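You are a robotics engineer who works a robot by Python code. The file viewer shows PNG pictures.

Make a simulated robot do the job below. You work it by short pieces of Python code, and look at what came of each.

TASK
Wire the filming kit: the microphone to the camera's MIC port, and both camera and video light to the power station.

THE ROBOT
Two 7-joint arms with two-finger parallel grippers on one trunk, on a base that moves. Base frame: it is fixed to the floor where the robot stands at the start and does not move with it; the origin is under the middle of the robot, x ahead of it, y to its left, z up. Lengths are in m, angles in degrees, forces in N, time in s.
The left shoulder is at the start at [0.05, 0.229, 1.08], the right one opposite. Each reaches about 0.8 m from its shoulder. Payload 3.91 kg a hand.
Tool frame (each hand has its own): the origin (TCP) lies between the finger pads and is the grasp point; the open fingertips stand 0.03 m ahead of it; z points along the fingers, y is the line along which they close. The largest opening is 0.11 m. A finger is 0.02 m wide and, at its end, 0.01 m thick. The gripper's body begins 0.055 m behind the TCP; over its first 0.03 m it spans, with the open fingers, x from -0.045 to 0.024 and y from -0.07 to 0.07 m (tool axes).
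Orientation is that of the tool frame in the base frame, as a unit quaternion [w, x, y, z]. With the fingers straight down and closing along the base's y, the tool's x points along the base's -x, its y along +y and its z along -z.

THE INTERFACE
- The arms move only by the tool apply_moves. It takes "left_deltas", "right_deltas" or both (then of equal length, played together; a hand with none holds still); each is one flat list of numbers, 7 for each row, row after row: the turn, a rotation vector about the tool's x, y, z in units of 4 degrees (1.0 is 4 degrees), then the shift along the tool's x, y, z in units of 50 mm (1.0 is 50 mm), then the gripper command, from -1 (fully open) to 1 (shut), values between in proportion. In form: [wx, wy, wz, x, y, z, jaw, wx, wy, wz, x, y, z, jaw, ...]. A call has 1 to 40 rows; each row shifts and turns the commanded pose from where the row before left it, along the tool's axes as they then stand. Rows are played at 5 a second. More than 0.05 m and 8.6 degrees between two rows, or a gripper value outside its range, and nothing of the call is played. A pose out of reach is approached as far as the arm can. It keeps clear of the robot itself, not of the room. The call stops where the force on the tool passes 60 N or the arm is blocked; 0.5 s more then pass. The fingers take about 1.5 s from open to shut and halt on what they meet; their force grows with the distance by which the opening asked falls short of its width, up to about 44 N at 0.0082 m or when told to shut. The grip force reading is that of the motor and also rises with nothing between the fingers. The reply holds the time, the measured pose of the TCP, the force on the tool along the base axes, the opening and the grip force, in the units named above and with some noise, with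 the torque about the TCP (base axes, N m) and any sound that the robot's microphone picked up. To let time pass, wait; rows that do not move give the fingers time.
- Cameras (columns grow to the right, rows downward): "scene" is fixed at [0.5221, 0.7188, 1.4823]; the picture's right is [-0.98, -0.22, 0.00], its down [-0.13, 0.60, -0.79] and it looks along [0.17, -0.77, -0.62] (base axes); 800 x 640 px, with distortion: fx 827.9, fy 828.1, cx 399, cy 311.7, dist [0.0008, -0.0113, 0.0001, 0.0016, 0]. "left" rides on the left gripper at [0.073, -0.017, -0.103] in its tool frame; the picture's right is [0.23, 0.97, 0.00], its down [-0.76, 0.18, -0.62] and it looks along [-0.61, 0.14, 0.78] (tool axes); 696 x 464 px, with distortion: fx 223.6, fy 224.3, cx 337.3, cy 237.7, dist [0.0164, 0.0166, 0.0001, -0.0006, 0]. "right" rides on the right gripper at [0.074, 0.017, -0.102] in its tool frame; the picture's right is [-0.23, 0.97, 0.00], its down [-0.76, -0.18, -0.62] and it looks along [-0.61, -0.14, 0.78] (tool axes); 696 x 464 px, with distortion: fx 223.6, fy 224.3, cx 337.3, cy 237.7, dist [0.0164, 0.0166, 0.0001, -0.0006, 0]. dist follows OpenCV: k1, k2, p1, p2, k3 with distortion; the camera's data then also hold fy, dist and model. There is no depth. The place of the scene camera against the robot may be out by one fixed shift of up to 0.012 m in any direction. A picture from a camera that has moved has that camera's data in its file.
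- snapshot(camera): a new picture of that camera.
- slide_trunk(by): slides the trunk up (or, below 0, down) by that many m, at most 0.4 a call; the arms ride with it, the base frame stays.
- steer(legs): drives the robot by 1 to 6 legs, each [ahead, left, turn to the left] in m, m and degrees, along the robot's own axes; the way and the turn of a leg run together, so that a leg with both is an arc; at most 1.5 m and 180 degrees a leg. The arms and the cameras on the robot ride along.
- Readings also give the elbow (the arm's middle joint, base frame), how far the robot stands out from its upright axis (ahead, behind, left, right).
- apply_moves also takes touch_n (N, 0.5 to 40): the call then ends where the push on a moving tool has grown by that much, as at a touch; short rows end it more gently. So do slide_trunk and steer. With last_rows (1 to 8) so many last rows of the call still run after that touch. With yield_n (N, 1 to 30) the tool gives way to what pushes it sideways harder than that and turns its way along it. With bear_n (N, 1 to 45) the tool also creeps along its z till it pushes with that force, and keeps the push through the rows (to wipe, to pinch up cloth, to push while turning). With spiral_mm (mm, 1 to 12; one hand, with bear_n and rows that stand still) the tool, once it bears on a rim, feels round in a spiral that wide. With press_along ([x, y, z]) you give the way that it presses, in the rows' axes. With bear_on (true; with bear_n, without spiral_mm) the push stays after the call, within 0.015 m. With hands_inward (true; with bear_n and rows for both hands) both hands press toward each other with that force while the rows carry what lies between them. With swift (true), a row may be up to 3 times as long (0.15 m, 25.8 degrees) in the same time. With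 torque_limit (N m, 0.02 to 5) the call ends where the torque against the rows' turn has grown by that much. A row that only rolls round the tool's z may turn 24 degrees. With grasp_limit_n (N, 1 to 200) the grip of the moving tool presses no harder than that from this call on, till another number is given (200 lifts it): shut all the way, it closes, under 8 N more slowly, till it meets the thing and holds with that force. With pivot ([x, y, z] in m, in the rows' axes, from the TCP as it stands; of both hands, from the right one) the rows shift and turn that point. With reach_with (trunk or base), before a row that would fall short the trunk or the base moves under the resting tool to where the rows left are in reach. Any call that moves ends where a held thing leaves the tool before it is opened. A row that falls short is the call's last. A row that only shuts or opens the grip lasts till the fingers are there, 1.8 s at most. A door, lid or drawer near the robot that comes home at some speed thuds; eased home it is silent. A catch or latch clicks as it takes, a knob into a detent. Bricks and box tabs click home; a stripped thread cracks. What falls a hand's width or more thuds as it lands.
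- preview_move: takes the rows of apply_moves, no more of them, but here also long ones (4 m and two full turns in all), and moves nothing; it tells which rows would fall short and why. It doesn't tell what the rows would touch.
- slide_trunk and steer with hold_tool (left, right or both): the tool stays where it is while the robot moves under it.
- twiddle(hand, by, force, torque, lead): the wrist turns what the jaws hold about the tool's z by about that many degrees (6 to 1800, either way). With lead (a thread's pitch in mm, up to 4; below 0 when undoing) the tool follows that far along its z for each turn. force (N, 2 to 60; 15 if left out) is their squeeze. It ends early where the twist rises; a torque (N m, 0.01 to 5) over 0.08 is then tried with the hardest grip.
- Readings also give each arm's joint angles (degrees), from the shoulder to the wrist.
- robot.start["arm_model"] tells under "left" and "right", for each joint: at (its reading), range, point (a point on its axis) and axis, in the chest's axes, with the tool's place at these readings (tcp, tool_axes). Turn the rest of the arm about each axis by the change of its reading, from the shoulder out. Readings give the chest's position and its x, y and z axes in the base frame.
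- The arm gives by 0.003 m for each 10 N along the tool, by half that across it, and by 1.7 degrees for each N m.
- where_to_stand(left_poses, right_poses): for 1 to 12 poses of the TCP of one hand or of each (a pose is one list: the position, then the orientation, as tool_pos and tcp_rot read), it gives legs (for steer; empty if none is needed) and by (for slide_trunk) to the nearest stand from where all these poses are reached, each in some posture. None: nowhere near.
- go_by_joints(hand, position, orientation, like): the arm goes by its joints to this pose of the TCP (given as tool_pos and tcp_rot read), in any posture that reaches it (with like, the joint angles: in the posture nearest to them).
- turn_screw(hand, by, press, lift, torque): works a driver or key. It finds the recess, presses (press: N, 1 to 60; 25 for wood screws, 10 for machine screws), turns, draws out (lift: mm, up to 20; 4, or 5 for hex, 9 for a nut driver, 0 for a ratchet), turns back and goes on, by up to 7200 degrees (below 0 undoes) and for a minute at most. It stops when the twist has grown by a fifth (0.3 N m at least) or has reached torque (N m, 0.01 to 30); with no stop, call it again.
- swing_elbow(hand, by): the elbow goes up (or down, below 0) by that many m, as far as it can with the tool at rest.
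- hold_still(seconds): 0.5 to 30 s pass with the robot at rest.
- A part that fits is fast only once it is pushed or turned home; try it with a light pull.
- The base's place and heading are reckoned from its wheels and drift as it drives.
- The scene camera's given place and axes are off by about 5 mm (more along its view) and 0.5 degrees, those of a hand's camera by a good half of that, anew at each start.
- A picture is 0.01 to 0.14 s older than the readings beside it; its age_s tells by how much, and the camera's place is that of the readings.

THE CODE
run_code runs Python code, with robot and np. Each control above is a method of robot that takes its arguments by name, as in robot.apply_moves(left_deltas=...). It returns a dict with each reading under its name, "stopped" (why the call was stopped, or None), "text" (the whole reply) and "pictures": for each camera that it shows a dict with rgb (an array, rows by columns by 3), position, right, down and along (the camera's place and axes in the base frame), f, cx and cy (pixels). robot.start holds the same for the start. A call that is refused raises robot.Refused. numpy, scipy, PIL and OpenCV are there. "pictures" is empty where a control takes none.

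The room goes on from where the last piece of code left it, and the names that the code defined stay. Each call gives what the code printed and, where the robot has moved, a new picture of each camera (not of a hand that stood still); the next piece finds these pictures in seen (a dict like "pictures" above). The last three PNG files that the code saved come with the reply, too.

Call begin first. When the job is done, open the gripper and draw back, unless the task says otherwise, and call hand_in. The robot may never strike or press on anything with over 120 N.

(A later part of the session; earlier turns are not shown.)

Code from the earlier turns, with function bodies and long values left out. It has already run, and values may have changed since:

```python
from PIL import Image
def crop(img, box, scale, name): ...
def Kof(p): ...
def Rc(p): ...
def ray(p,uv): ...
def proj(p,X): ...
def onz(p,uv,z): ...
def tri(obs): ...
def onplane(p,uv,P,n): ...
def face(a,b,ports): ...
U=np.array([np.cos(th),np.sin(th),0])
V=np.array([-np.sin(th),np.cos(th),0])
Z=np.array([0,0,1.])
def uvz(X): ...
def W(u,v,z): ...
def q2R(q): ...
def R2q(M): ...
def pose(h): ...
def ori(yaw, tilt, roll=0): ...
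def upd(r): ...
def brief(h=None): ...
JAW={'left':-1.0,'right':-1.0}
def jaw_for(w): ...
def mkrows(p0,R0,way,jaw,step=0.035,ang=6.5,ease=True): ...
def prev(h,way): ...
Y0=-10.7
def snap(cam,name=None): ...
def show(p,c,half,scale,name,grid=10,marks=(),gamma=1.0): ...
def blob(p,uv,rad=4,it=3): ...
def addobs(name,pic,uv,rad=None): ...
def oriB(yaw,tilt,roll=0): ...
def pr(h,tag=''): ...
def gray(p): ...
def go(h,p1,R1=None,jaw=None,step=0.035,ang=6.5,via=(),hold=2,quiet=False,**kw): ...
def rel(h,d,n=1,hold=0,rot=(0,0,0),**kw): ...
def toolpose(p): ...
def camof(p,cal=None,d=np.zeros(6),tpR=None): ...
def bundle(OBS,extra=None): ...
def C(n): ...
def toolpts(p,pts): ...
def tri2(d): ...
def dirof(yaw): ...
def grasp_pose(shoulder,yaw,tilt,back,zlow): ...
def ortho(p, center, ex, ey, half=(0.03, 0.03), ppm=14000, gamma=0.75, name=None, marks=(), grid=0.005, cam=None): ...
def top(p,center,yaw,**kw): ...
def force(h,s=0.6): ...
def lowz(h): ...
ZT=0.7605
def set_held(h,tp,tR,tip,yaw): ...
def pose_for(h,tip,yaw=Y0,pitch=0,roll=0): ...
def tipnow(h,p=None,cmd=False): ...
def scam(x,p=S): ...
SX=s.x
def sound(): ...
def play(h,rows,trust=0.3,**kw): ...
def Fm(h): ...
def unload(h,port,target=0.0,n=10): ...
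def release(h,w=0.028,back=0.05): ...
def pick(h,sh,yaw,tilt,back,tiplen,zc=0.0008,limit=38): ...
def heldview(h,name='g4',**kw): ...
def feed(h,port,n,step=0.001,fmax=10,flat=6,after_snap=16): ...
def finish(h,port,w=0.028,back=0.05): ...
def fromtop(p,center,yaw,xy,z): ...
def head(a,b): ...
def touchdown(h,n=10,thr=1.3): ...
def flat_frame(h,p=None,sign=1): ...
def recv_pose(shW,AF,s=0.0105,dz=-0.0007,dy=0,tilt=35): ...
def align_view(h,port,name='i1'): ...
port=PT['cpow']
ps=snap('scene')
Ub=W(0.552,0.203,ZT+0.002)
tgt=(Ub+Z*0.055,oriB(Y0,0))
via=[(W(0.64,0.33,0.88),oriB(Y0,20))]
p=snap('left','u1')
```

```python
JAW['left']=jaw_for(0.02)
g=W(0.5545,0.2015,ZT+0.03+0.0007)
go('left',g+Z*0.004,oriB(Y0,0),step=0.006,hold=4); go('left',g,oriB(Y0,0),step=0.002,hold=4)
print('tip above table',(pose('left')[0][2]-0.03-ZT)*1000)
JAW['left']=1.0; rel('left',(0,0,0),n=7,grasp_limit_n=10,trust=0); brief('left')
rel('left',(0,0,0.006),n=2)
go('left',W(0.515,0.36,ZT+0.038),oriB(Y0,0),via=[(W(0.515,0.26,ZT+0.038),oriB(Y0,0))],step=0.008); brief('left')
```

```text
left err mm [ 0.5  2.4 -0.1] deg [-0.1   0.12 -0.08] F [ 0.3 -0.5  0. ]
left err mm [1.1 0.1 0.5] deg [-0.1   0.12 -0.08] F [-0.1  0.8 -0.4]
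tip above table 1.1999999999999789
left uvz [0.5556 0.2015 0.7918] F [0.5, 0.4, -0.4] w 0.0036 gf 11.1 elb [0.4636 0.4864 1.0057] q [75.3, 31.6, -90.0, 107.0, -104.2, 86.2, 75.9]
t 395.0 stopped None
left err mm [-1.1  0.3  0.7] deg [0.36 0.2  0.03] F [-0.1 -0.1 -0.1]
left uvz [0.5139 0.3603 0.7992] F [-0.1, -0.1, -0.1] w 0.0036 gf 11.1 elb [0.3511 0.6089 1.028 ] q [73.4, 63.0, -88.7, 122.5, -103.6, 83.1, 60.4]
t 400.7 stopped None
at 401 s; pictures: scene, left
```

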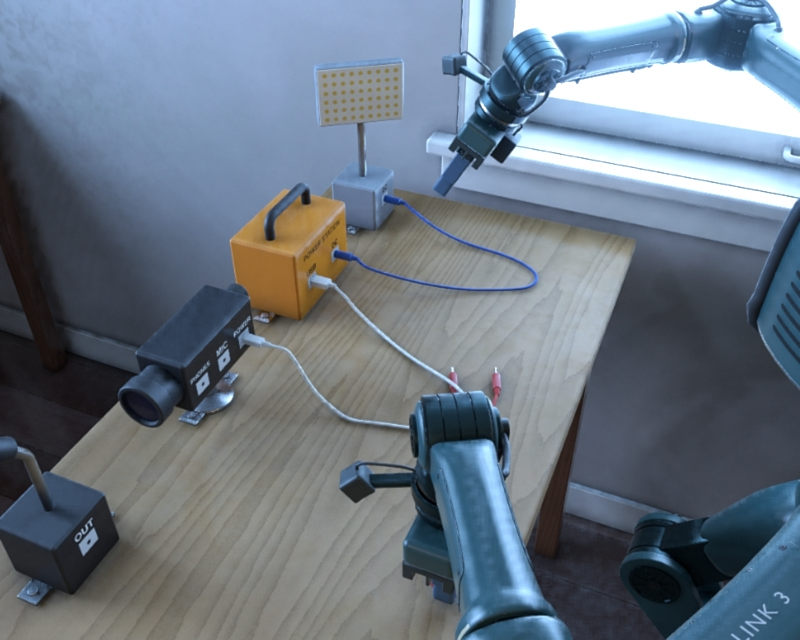

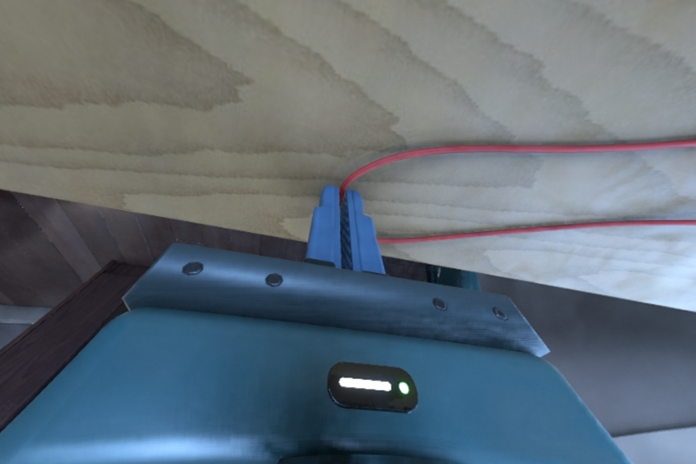

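```python
JAW['right']=-1.0
go('right',W(0.63,0.06,0.90),oriB(Y0,20),step=0.025,hold=3)
ims=[]
def look(n):
    p=snap('right',n); ims.append(top(n,W(0.60,0.13,ZT+0.003),Y0,half=(0.14,0.11),ppm=2400,grid=0.05))
look('u2')
for vv in (0.39,0.42,0.45):
    go('left',W(0.515,vv,ZT+0.038),oriB(Y0,0),step=0.004); look('u3')
Image.fromarray(np.vstack([np.hstack(ims[:2]),np.hstack(ims[2:])])).save('a.png')
```

```text
right err mm [-1.   1.5 -1. ] deg [-0.06 -0.13 -0.26] F [ 0.4 -0.2 -0.1]
left err mm [-0.7 -1.   0.8] deg [0.35 0.08 0.03] F [ 0.5  0.2 -0.3]
left err mm [-2.5 -1.   0. ] deg [-0.23  0.02  0.03] F [ 0.5 -0.5 -0.7]
left err mm [-0.2  0.9 -0.1] deg [-0.34  0.03 -0.08] F [0.4 0.1 0.3]
at 410 s; pictures: scene, right, left, a.png
```

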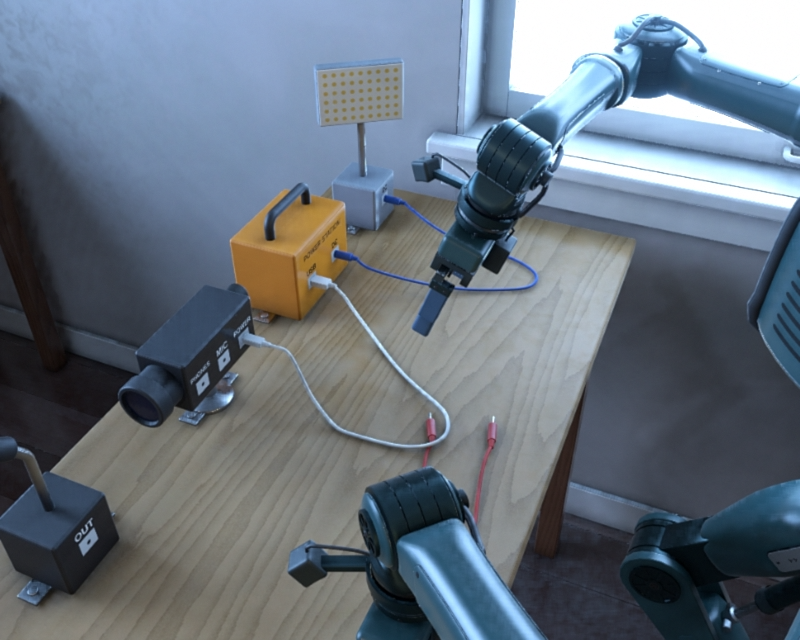

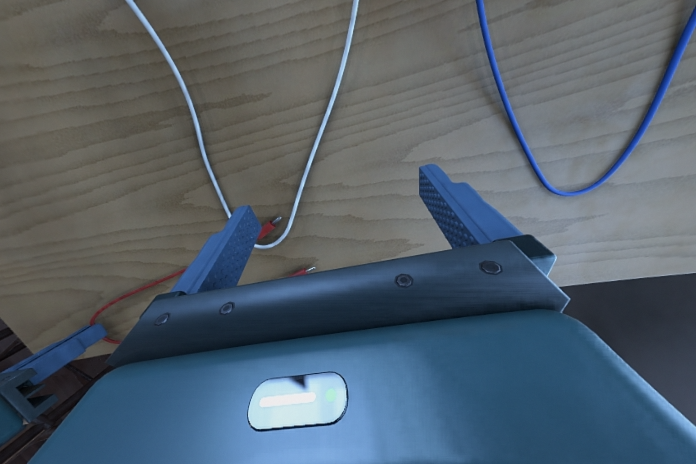

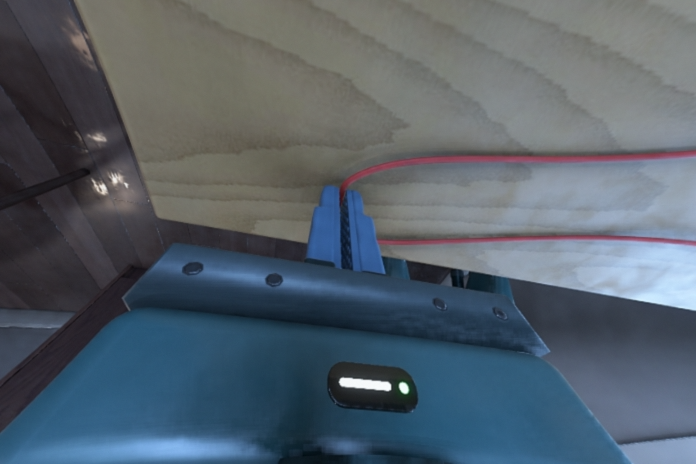

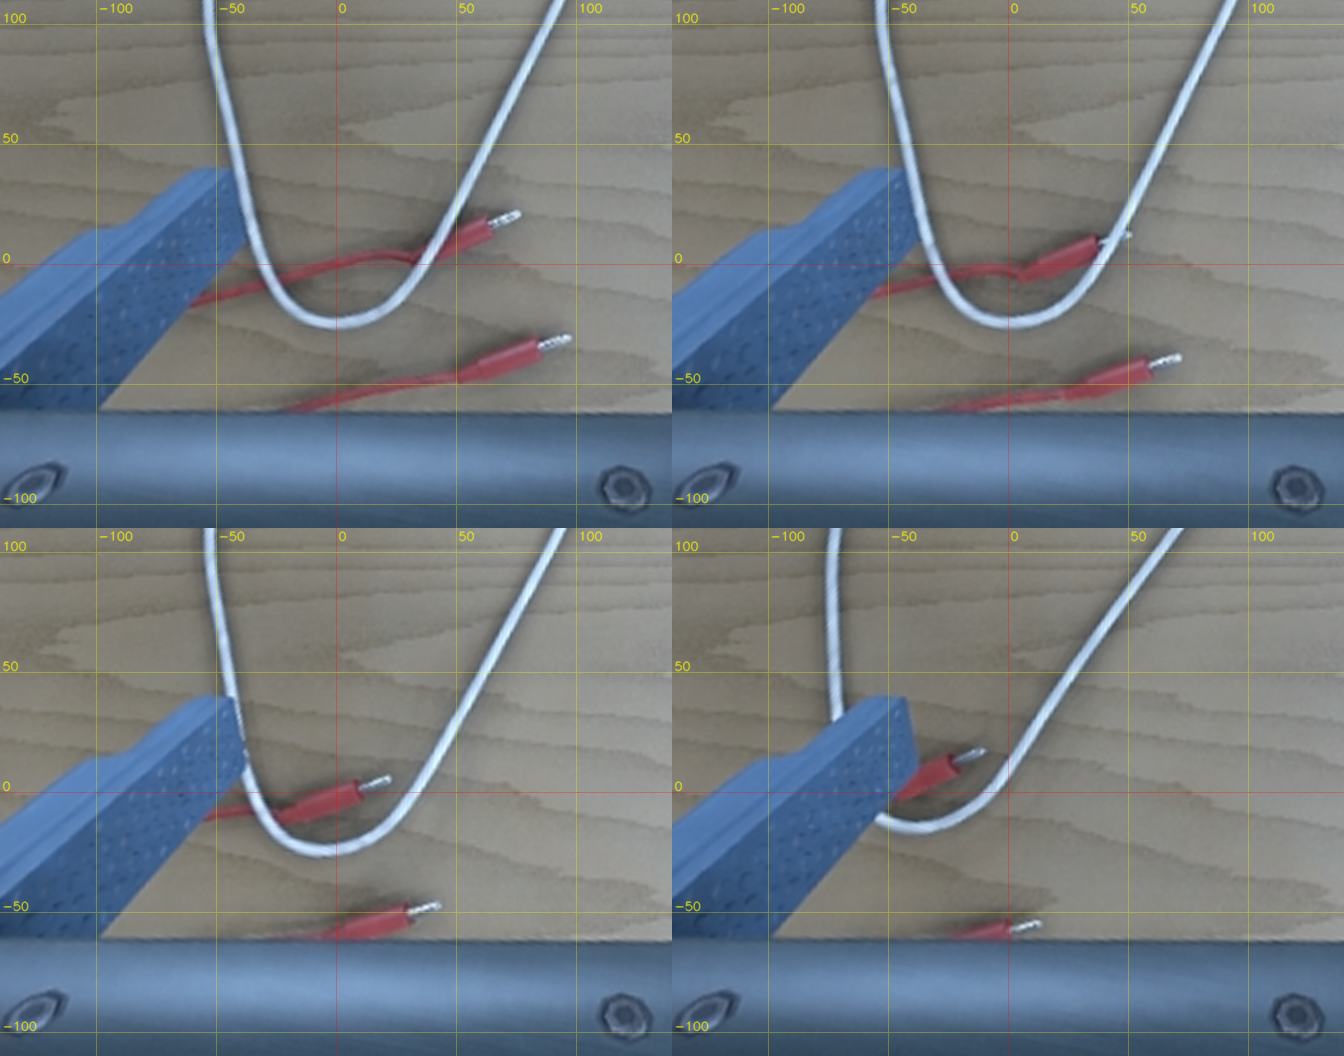

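```python
go('right',W(0.61,0.17,0.90),oriB(Y0,20),step=0.025,hold=3)
ims=[]
def look(n):
    p=snap('right',n); ims.append(top(n,W(0.61,0.20,ZT+0.003),Y0,half=(0.14,0.11),ppm=2400,grid=0.05))
look('u2')
for vv in (0.47,0.49,0.51):
    go('left',W(0.512,vv,ZT+0.038),oriB(Y0,0),step=0.004,hold=4); look('u3')
    if np.abs(Fm('left')).max()>1.6: break
while len(ims)<4: ims.append(ims[-1]*0)
Image.fromarray(np.vstack([np.hstack(ims[:2]),np.hstack(ims[2:])])).save('a.png')
```

```text
right err mm [1.3 0.7 1.1] deg [-0.17 -0.12 -0.28] F [-0.3 -0.6  0.4]
left err mm [ 0.4 -0.6  0.5] deg [ 0.32 -0.26 -0.08] F [ 0.8 -0.5  0.7]
left err mm [0.5 0.2 0.3] deg [ 0.32 -0.26 -0.08] F [-0.3  0.1  0.4]
left err mm [-0.6 -0.2 -0.4] deg [ 0.32 -0.26 -0.08] F [-0.8 -0.9 -0.4]
at 417 s; pictures: scene, right, left, a.png
```

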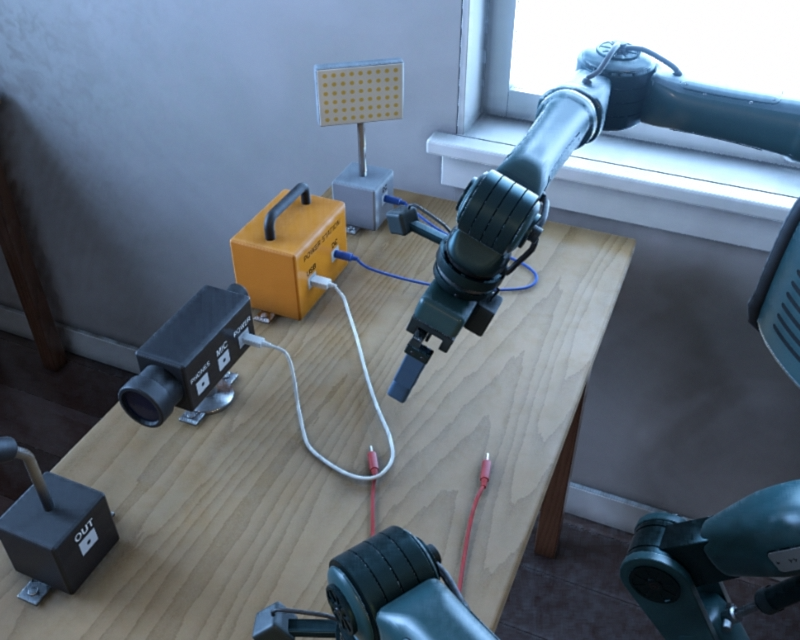

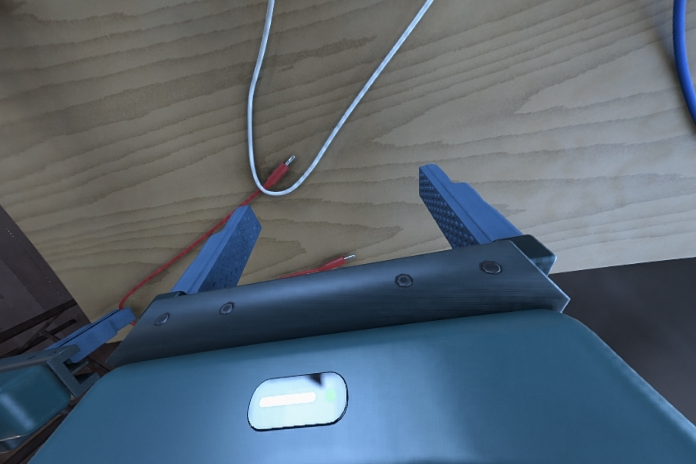

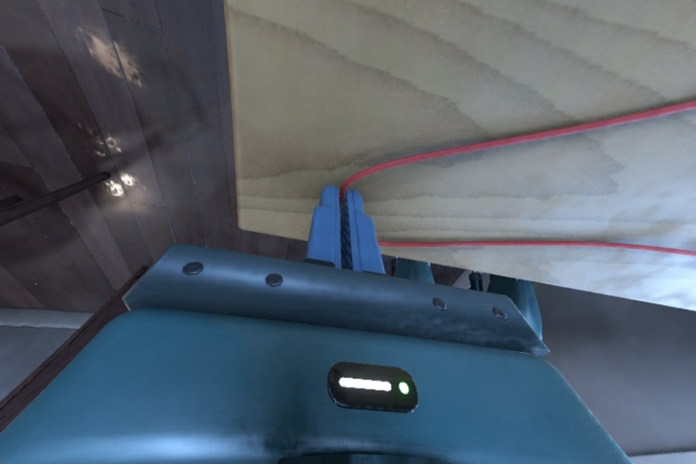

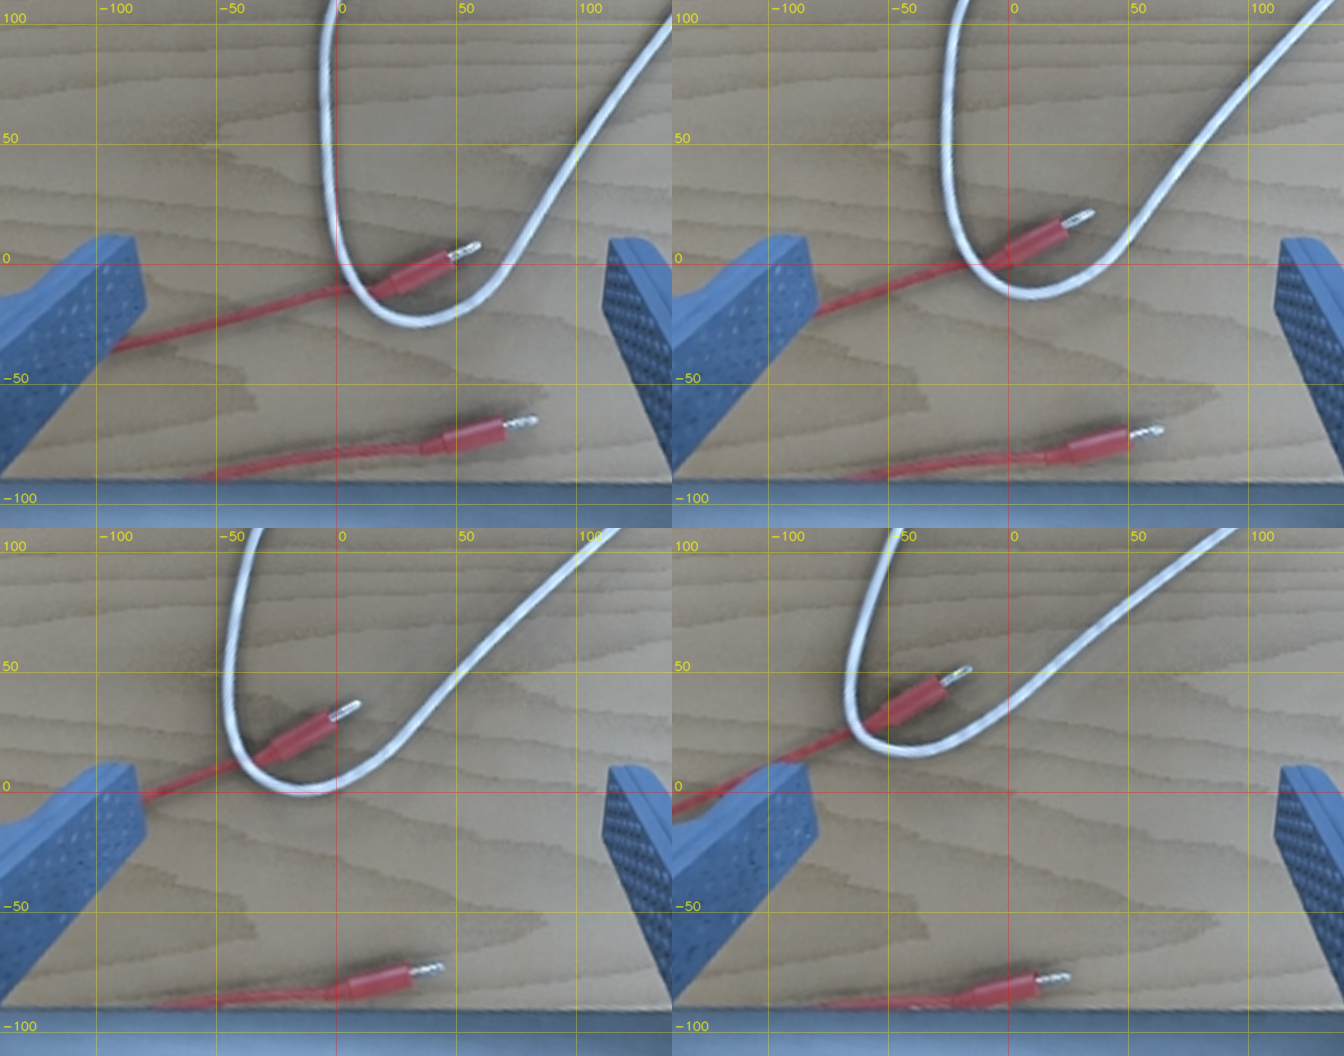

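```python
wg=W(0.61+0.042,0.20-0.008,ZT+0.003); yW=Y0-50
JAW['right']=jaw_for(0.018)
tgt=(wg+Z*0.055,oriB(yW,0))
prev('right',[tgt,(wg+Z*0.03,oriB(yW,0)),(W(0.62,0.06,0.86),oriB(Y0-20,0))])
go('right',*tgt,step=0.015,ang=5,hold=4); brief('right')
p=snap('right','u4'); a=top('u4',wg,yW,half=(0.05,0.05),ppm=6000,grid=0.01)
ps=snap('scene'); b=top('u3',wg,yW,half=(0.05,0.05),ppm=6000,grid=0.01)
Image.fromarray(np.hstack([a,b])).save('a.png')
```

```text
every row is in reach
right err mm [ 1.1 -0.1 -1. ] deg [ 0.1  -0.06  0.29] F [-0.1 -0.6 -0.1]
right uvz [0.6531 0.1919 0.8175] F [-0.2, -0.6, -0.1] w 0.0181 gf 0.0 elb [ 0.4994 -0.0657  1.0255] q [80.4, -5.6, -88.3, 57.6, -99.4, 86.9, 113.0]
t 420.2 stopped None
at 420 s; pictures: scene, right, a.png
```

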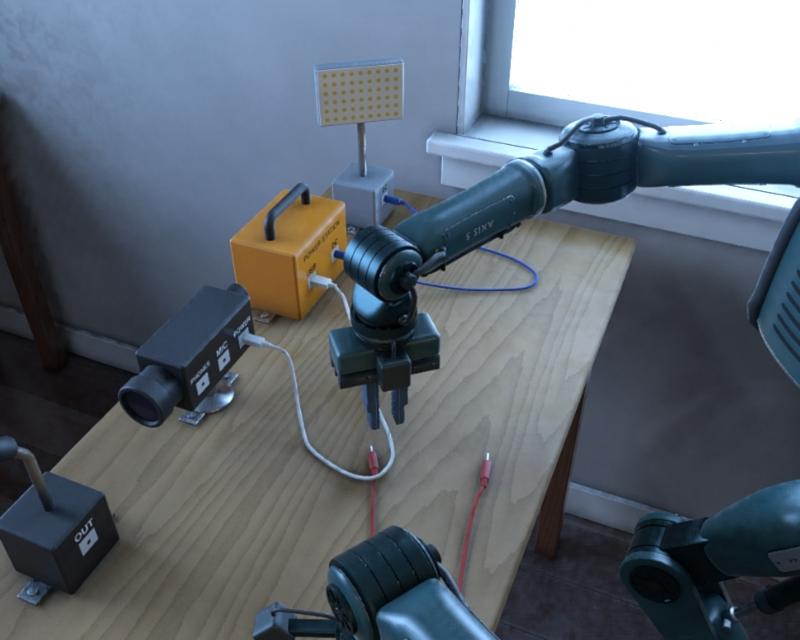

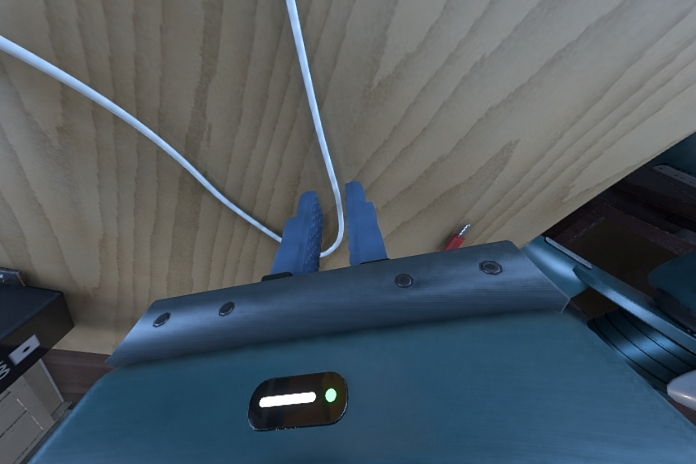

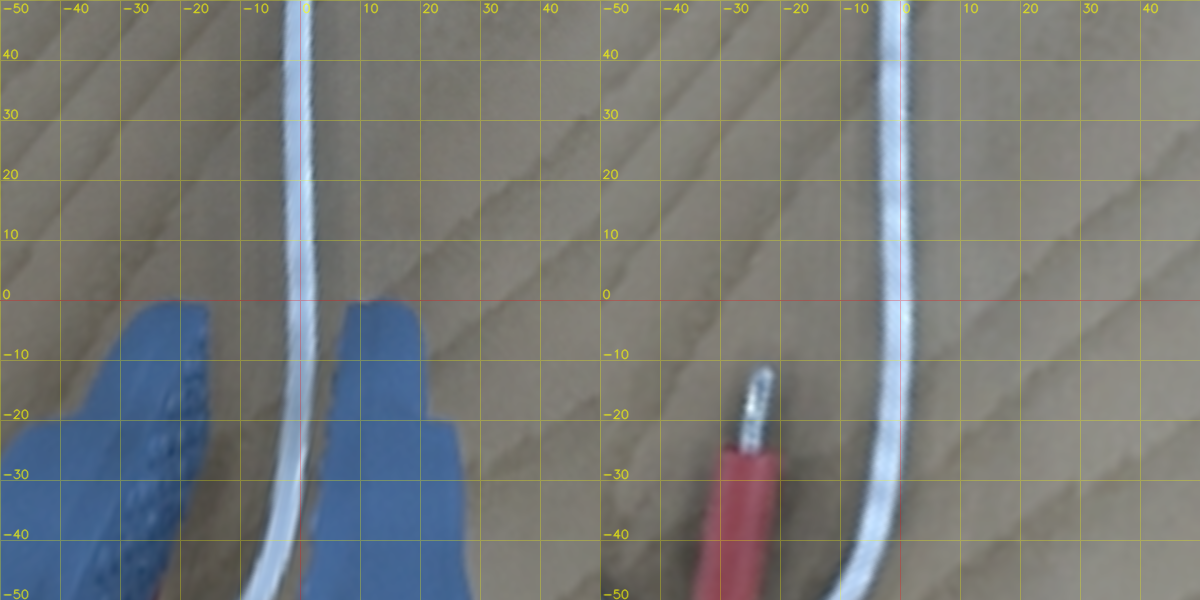

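```python
g=wg.copy(); g[2]=ZT+0.03+0.0008
go('right',g+Z*0.004,oriB(yW,0),step=0.006,hold=4); go('right',g,oriB(yW,0),step=0.002,hold=4)
JAW['right']=1.0; rel('right',(0,0,0),n=7,grasp_limit_n=10,trust=0); brief('right')
go('right',g+Z*0.05+W(0.003,-0.004,0),oriB(yW,8),step=0.005,hold=4)
ps=snap('scene'); show(ps,(375,440),(80,70),6,'a.png',grid=20);
```

```text
right err mm [-0.8  0.  -0.6] deg [ 0.16  0.04 -0.13] F [-0.3  0.6 -0.4]
right err mm [ 0.6 -0.5 -0.1] deg [ 0.16  0.04 -0.13] F [-0.1 -0.7  0.1]
right uvz [0.6526 0.1914 0.7912] F [-0.1, -0.4, -0.5] w 0.0032 gf 12.7 elb [ 0.4993 -0.063   1.0127] q [78.0, -6.1, -89.8, 55.9, -100.8, 84.5, 112.5]
t 425.6 stopped None
right err mm [ 0.8  0.9 -0.2] deg [0.15 0.2  0.01] F [0.1 0.1 0.5]
a.png origin (295, 370) scale 6
at 429 s; pictures: scene, right, a.png
```

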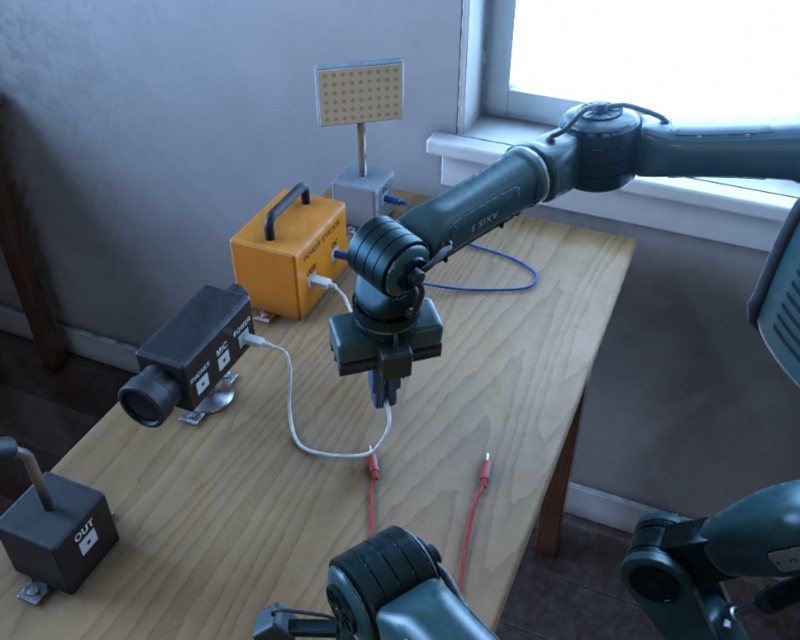

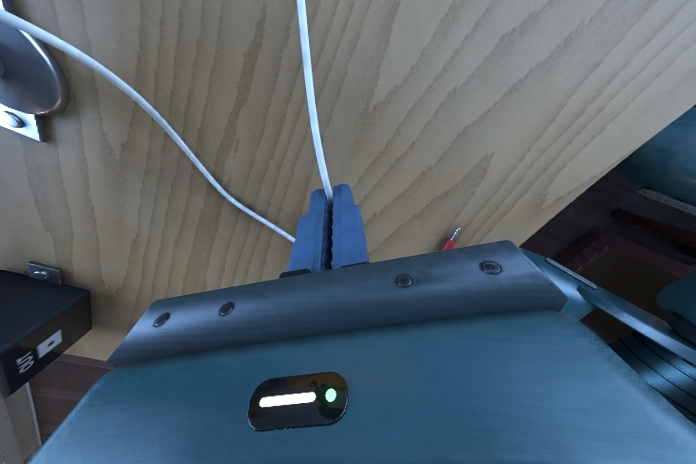

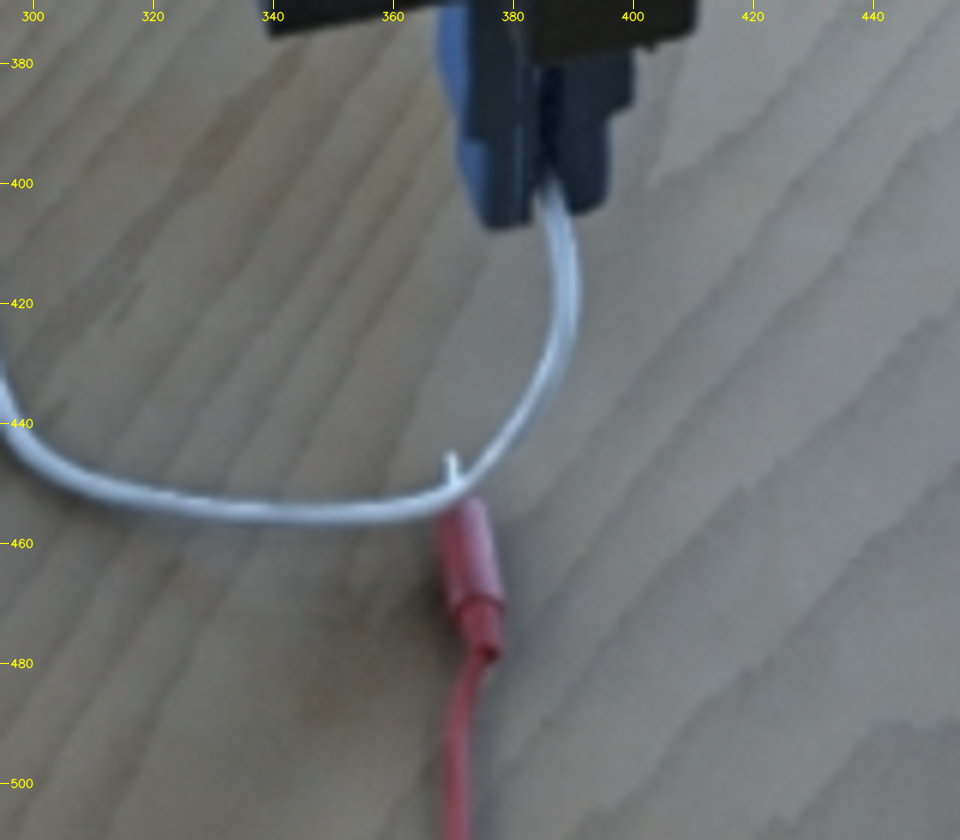

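```python
zc=ZT+0.03
way=[(W(0.635,0.15,zc+0.06),oriB(Y0-40,8)),(W(0.615,0.09,zc+0.055),oriB(Y0-22,5)),(W(0.61,0.04,zc+0.04),oriB(Y0-8,0)),(W(0.61,0.035,zc+0.003),oriB(Y0-8,0))]
prev('right',way)
go('right',*way[-1],via=way[:-1],step=0.008,ang=3,hold=3); brief('right')
release('right',0.025,0.05)
go('right',W(0.68,-0.10,0.93),oriB(Y0,25),step=0.025); 
rel('left',(0,0,-0.005),n=2)
release('left',0.025,0.05)
go('left',W(0.62,0.40,0.90),oriB(-50,25),step=0.02,hold=3); brief('left')
p=snap('left','j0')
```

```text
every row is in reach
right err mm [-0.3  0.1  0.6] deg [-0.02 -0.11 -0.19] F [ 0.2 -0.3  0.1]
right uvz [0.6097 0.0351 0.7941] F [0.1, -0.3, 0.1] w 0.0032 gf 12.6 elb [ 0.4835 -0.2324  1.0213] q [79.1, 25.8, -92.4, 93.1, -100.2, 83.5, 76.1]
t 434.6 stopped None
opened 0.0252 [-0.   0.1  0.1]
right err mm [ 0.3  0.7 -1.9] deg [0. 0. 0.] F [1.  0.2 0.3]
right err mm [-0.5 -0.1  1.8] deg [-0.2   0.32  0.07] F [0.4 0.4 0. ]
opened 0.0243 [-0.4 -0.9 -0.4]
left err mm [-0.7  0.9  0.6] deg [0. 0. 0.] F [-0.5 -0.6 -0.1]
left err mm [0.3 4.4 2.5] deg [-0.63  0.07  0.29] F [-0.7  0.7 -0.3]
left uvz [0.6203 0.4044 0.9025] F [-0.6, 0.8, -0.3] w 0.0243 gf 0.1 elb [0.3153 0.6311 1.0618] q [78.1, 71.6, -77.6, 111.0, -92.6, 67.0, 0.0]
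t 447.0 stopped None
at 447 s; pictures: scene, right, left
```

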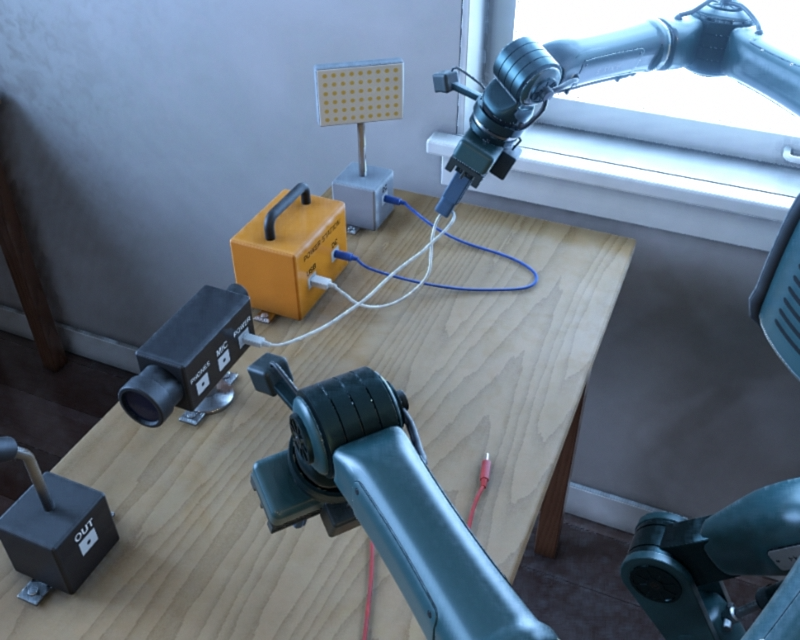

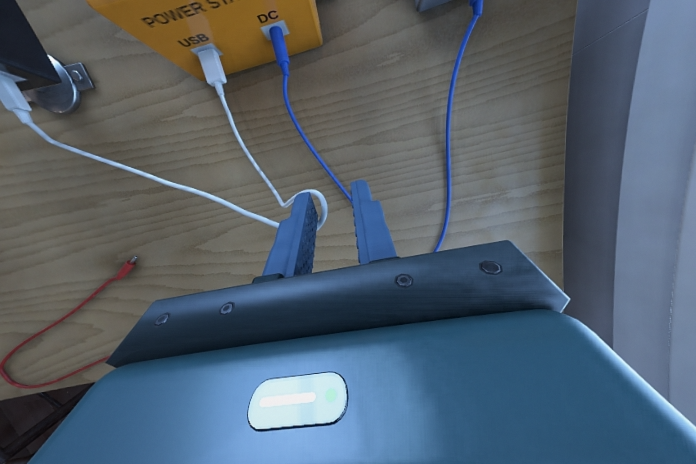

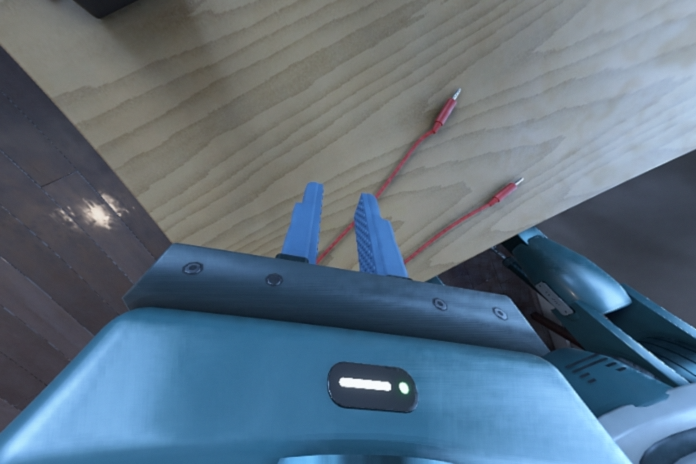

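```python
ps=snap('scene'); show(ps,(420,240),(60,70),7,'a.png',grid=20)
p=snap('right','x1'); show(p,(305,215),(50,45),9,'b.png',gamma=0.8); brief('right')
```

```text
a.png origin (360, 170) scale 7
b.png origin (255, 170) scale 9
right uvz [ 0.6793 -0.0999  0.9314] F [-0.5, -0.3, 0.4] w 0.0253 gf 0.0 elb [ 0.4141 -0.3366  1.086 ] q [91.3, 48.7, -88.1, 104.9, -109.2, 79.0, 57.5]
t 447.0 stopped None
at 447 s; pictures: a.png, b.png
```

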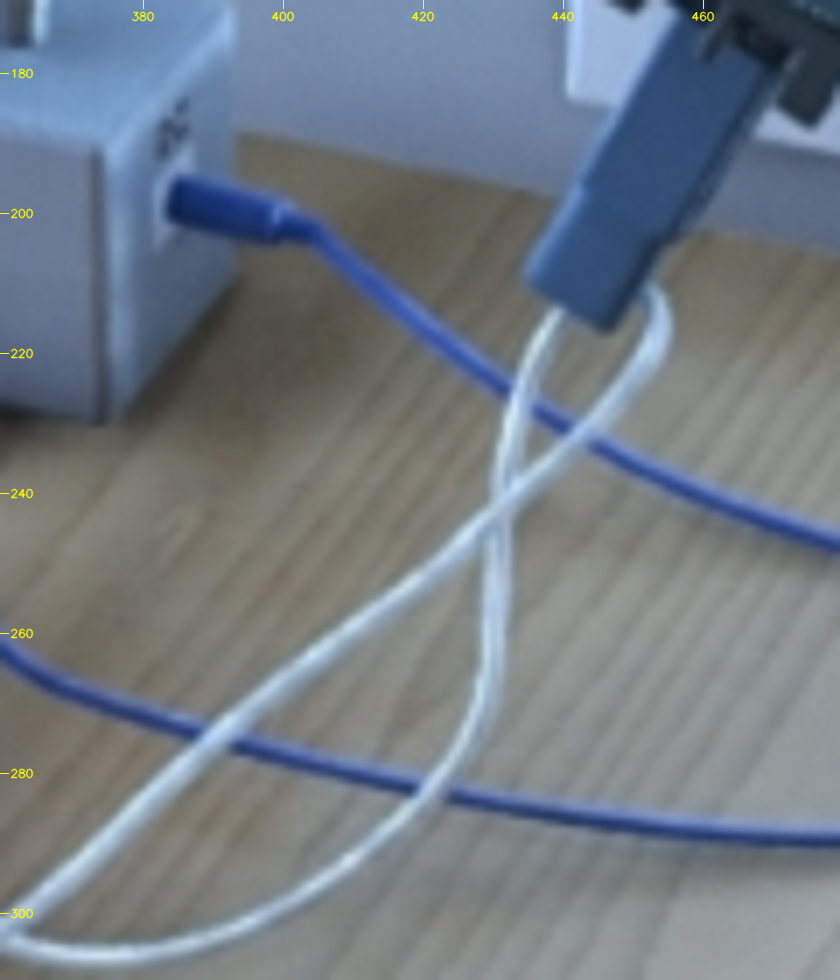

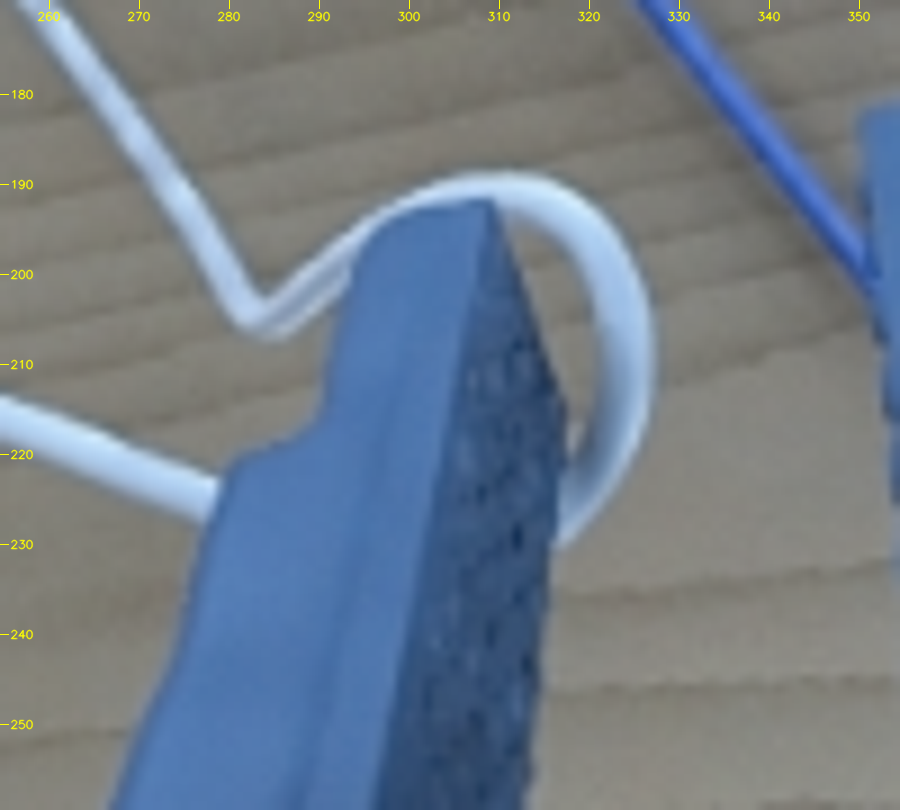

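```python
way=[(W(0.65,-0.01,0.88),oriB(Y0-4,12)),(W(0.62,0.05,0.83),oriB(Y0-8,0)),(W(0.61,0.06,zc+0.006),oriB(Y0-8,0))]
go('right',*way[-1],via=way[:-1],step=0.008,ang=3,hold=4); brief('right')
ps=snap('scene'); show(ps,(420,360),(110,80),5,'a.png',grid=20)
p=snap('right','x1'); show(p,(305,200),(110,80),5,'b.png',gamma=0.8,grid=20);
```

```text
right err mm [-0.4 -0.7 -0.6] deg [-0.36 -0.06  0.4 ] F [-0.2 -0.1  0.1]
right uvz [0.6096 0.0593 0.7959] F [-0.2, -0.1, 0.1] w 0.0252 gf 0.0 elb [ 0.4873 -0.2099  1.021 ] q [78.0, 21.4, -91.8, 90.3, -101.5, 84.1, 77.2]
t 453.9 stopped None
a.png origin (310, 280) scale 5
b.png origin (195, 120) scale 5
at 454 s; pictures: scene, right, a.png, b.png
```

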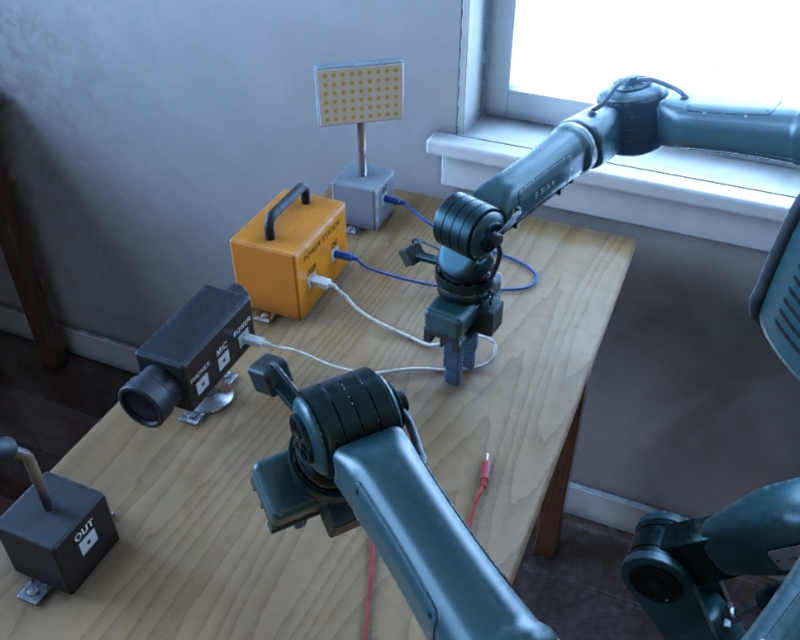

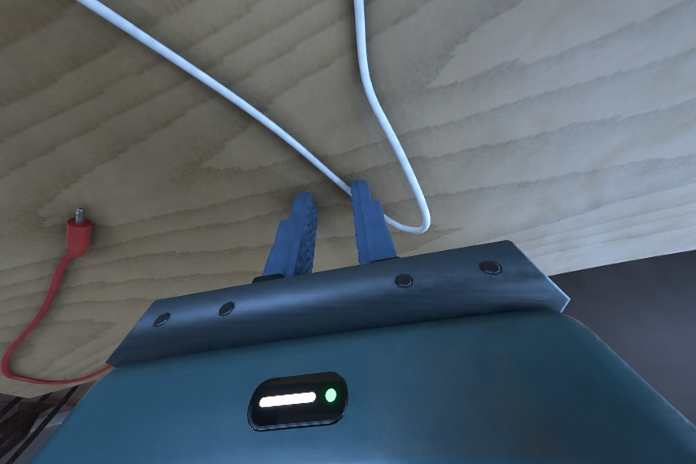

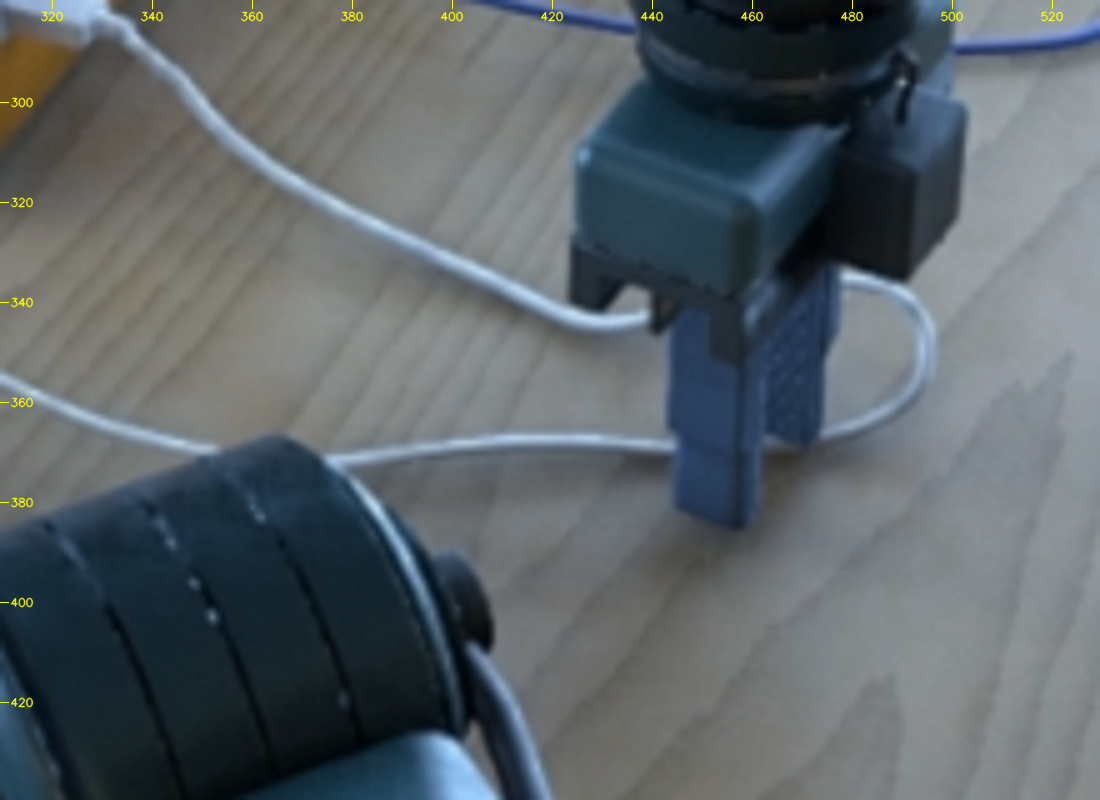

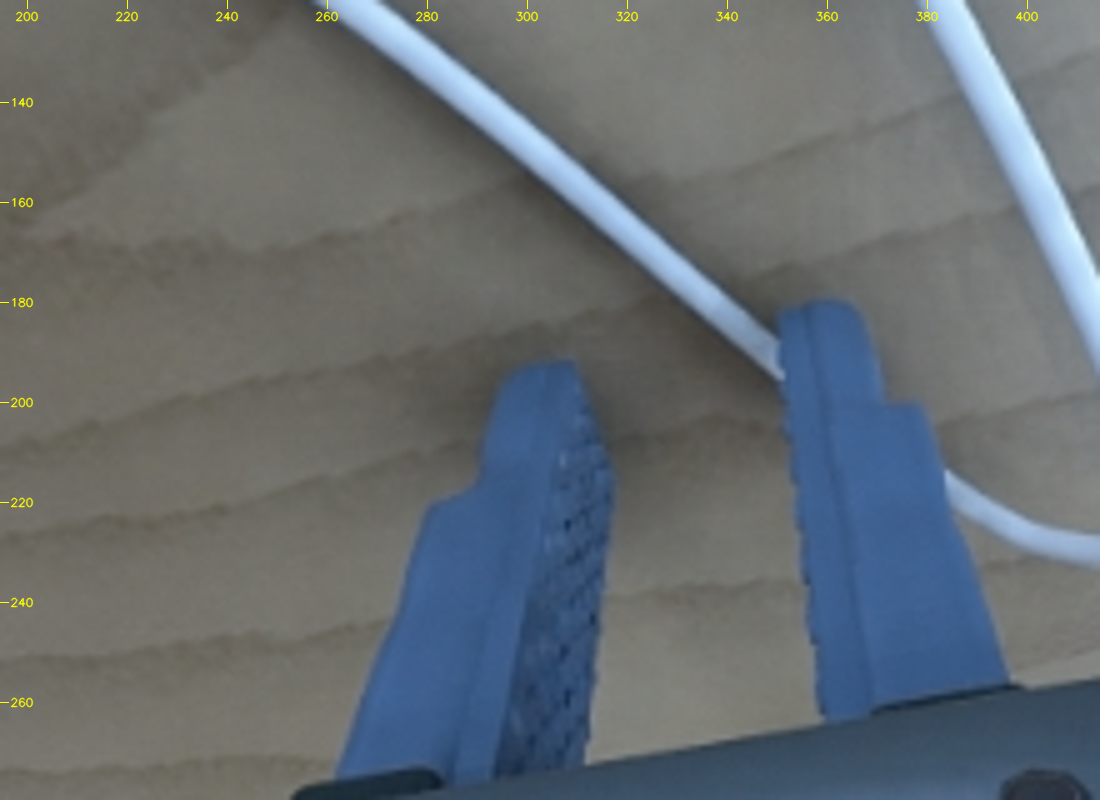

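```python
rel('right',(0,0.004,0.035),n=7,hold=2)
p=snap('right','x2'); show(p,(335,170),(130,100),4,'a.png',gamma=0.8,grid=20)
rel('right',(0,0,0.05),n=5,hold=2)
```

```text
a.png origin (205, 70) scale 4
at 457 s; pictures: scene, right, a.png
```

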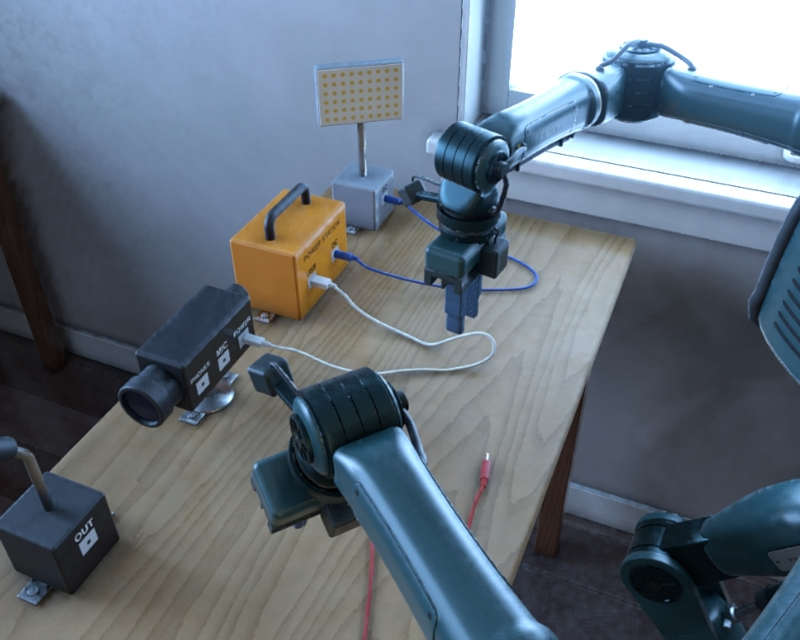

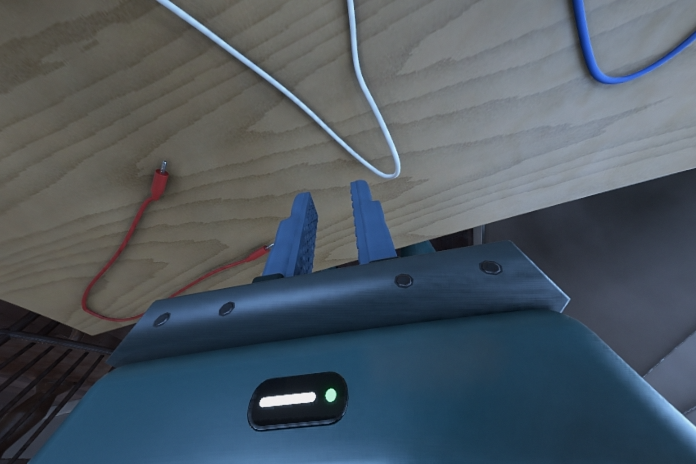

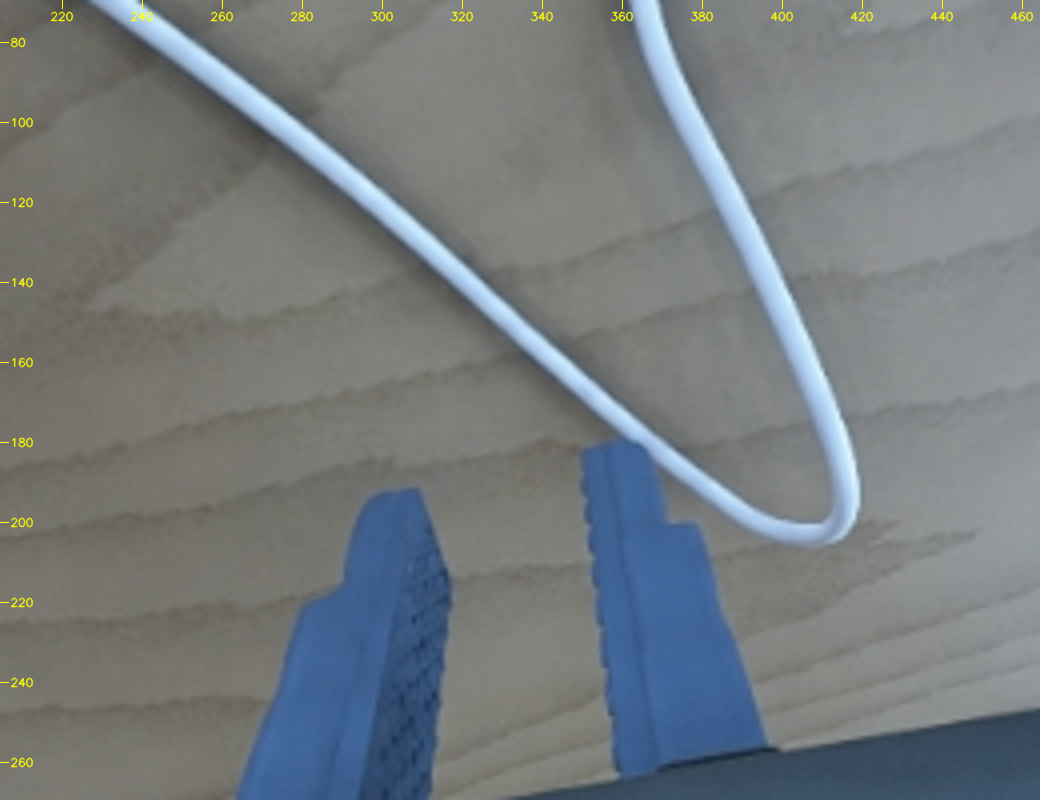

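```python
go('right',W(0.68,-0.10,0.95),oriB(Y0,25),step=0.025)
ZJ=ZT+0.0045
jt=onz(C('j0'),(460,88),ZJ); jr=onz(C('j0'),(440,124),ZJ); yJ=head(jt,jr); print(uvz(jt),uvz(jr),yJ,np.linalg.norm(jt-jr))
shJ=jt-dirof(yJ)*0.014
JAW['left']=jaw_for(0.026)
gp,gM=grasp_pose(shJ,yJ,32,0.020,ZT+0.022)
prev('left',[(gp+Z*0.04,gM),(gp,gM)])
go('left',gp,gM,via=[(gp+Z*0.04,gM)],step=0.015,hold=4); brief('left')
p=snap('left','j1'); a=top('j1',shJ,yJ,half=(0.02,0.04),ppm=12000,gamma=1.0); b=top('j0',shJ,yJ,half=(0.02,0.04),ppm=12000,gamma=1.0);c=top('u3',shJ,yJ,half=(0.02,0.04),ppm=12000)
Image.fromarray(np.hstack([a,b,c])).save('a.png')
```

```text
right err mm [ 1.2 -0.1  0.8] deg [ 0.08  0.16 -0.22] F [0.5 0.2 0.7]
[0.6619 0.2151 0.765 ] [0.6387 0.2473 0.765 ] -64.93918730292648 0.039669537124620645
every row is in reach
left err mm [ 1.2 -0.8 -0.1] deg [-0.19  0.32 -0.1 ] F [-0.7  0.6  0.8]
left uvz [0.6389 0.2479 0.8131] F [-0.6, 0.7, 0.8] w 0.0255 gf 0.0 elb [0.4003 0.5688 1.0078] q [68.7, 50.4, -83.2, 106.4, -106.5, 52.4, 2.2]
t 463.5 stopped None
at 464 s; pictures: scene, right, left, a.png
```

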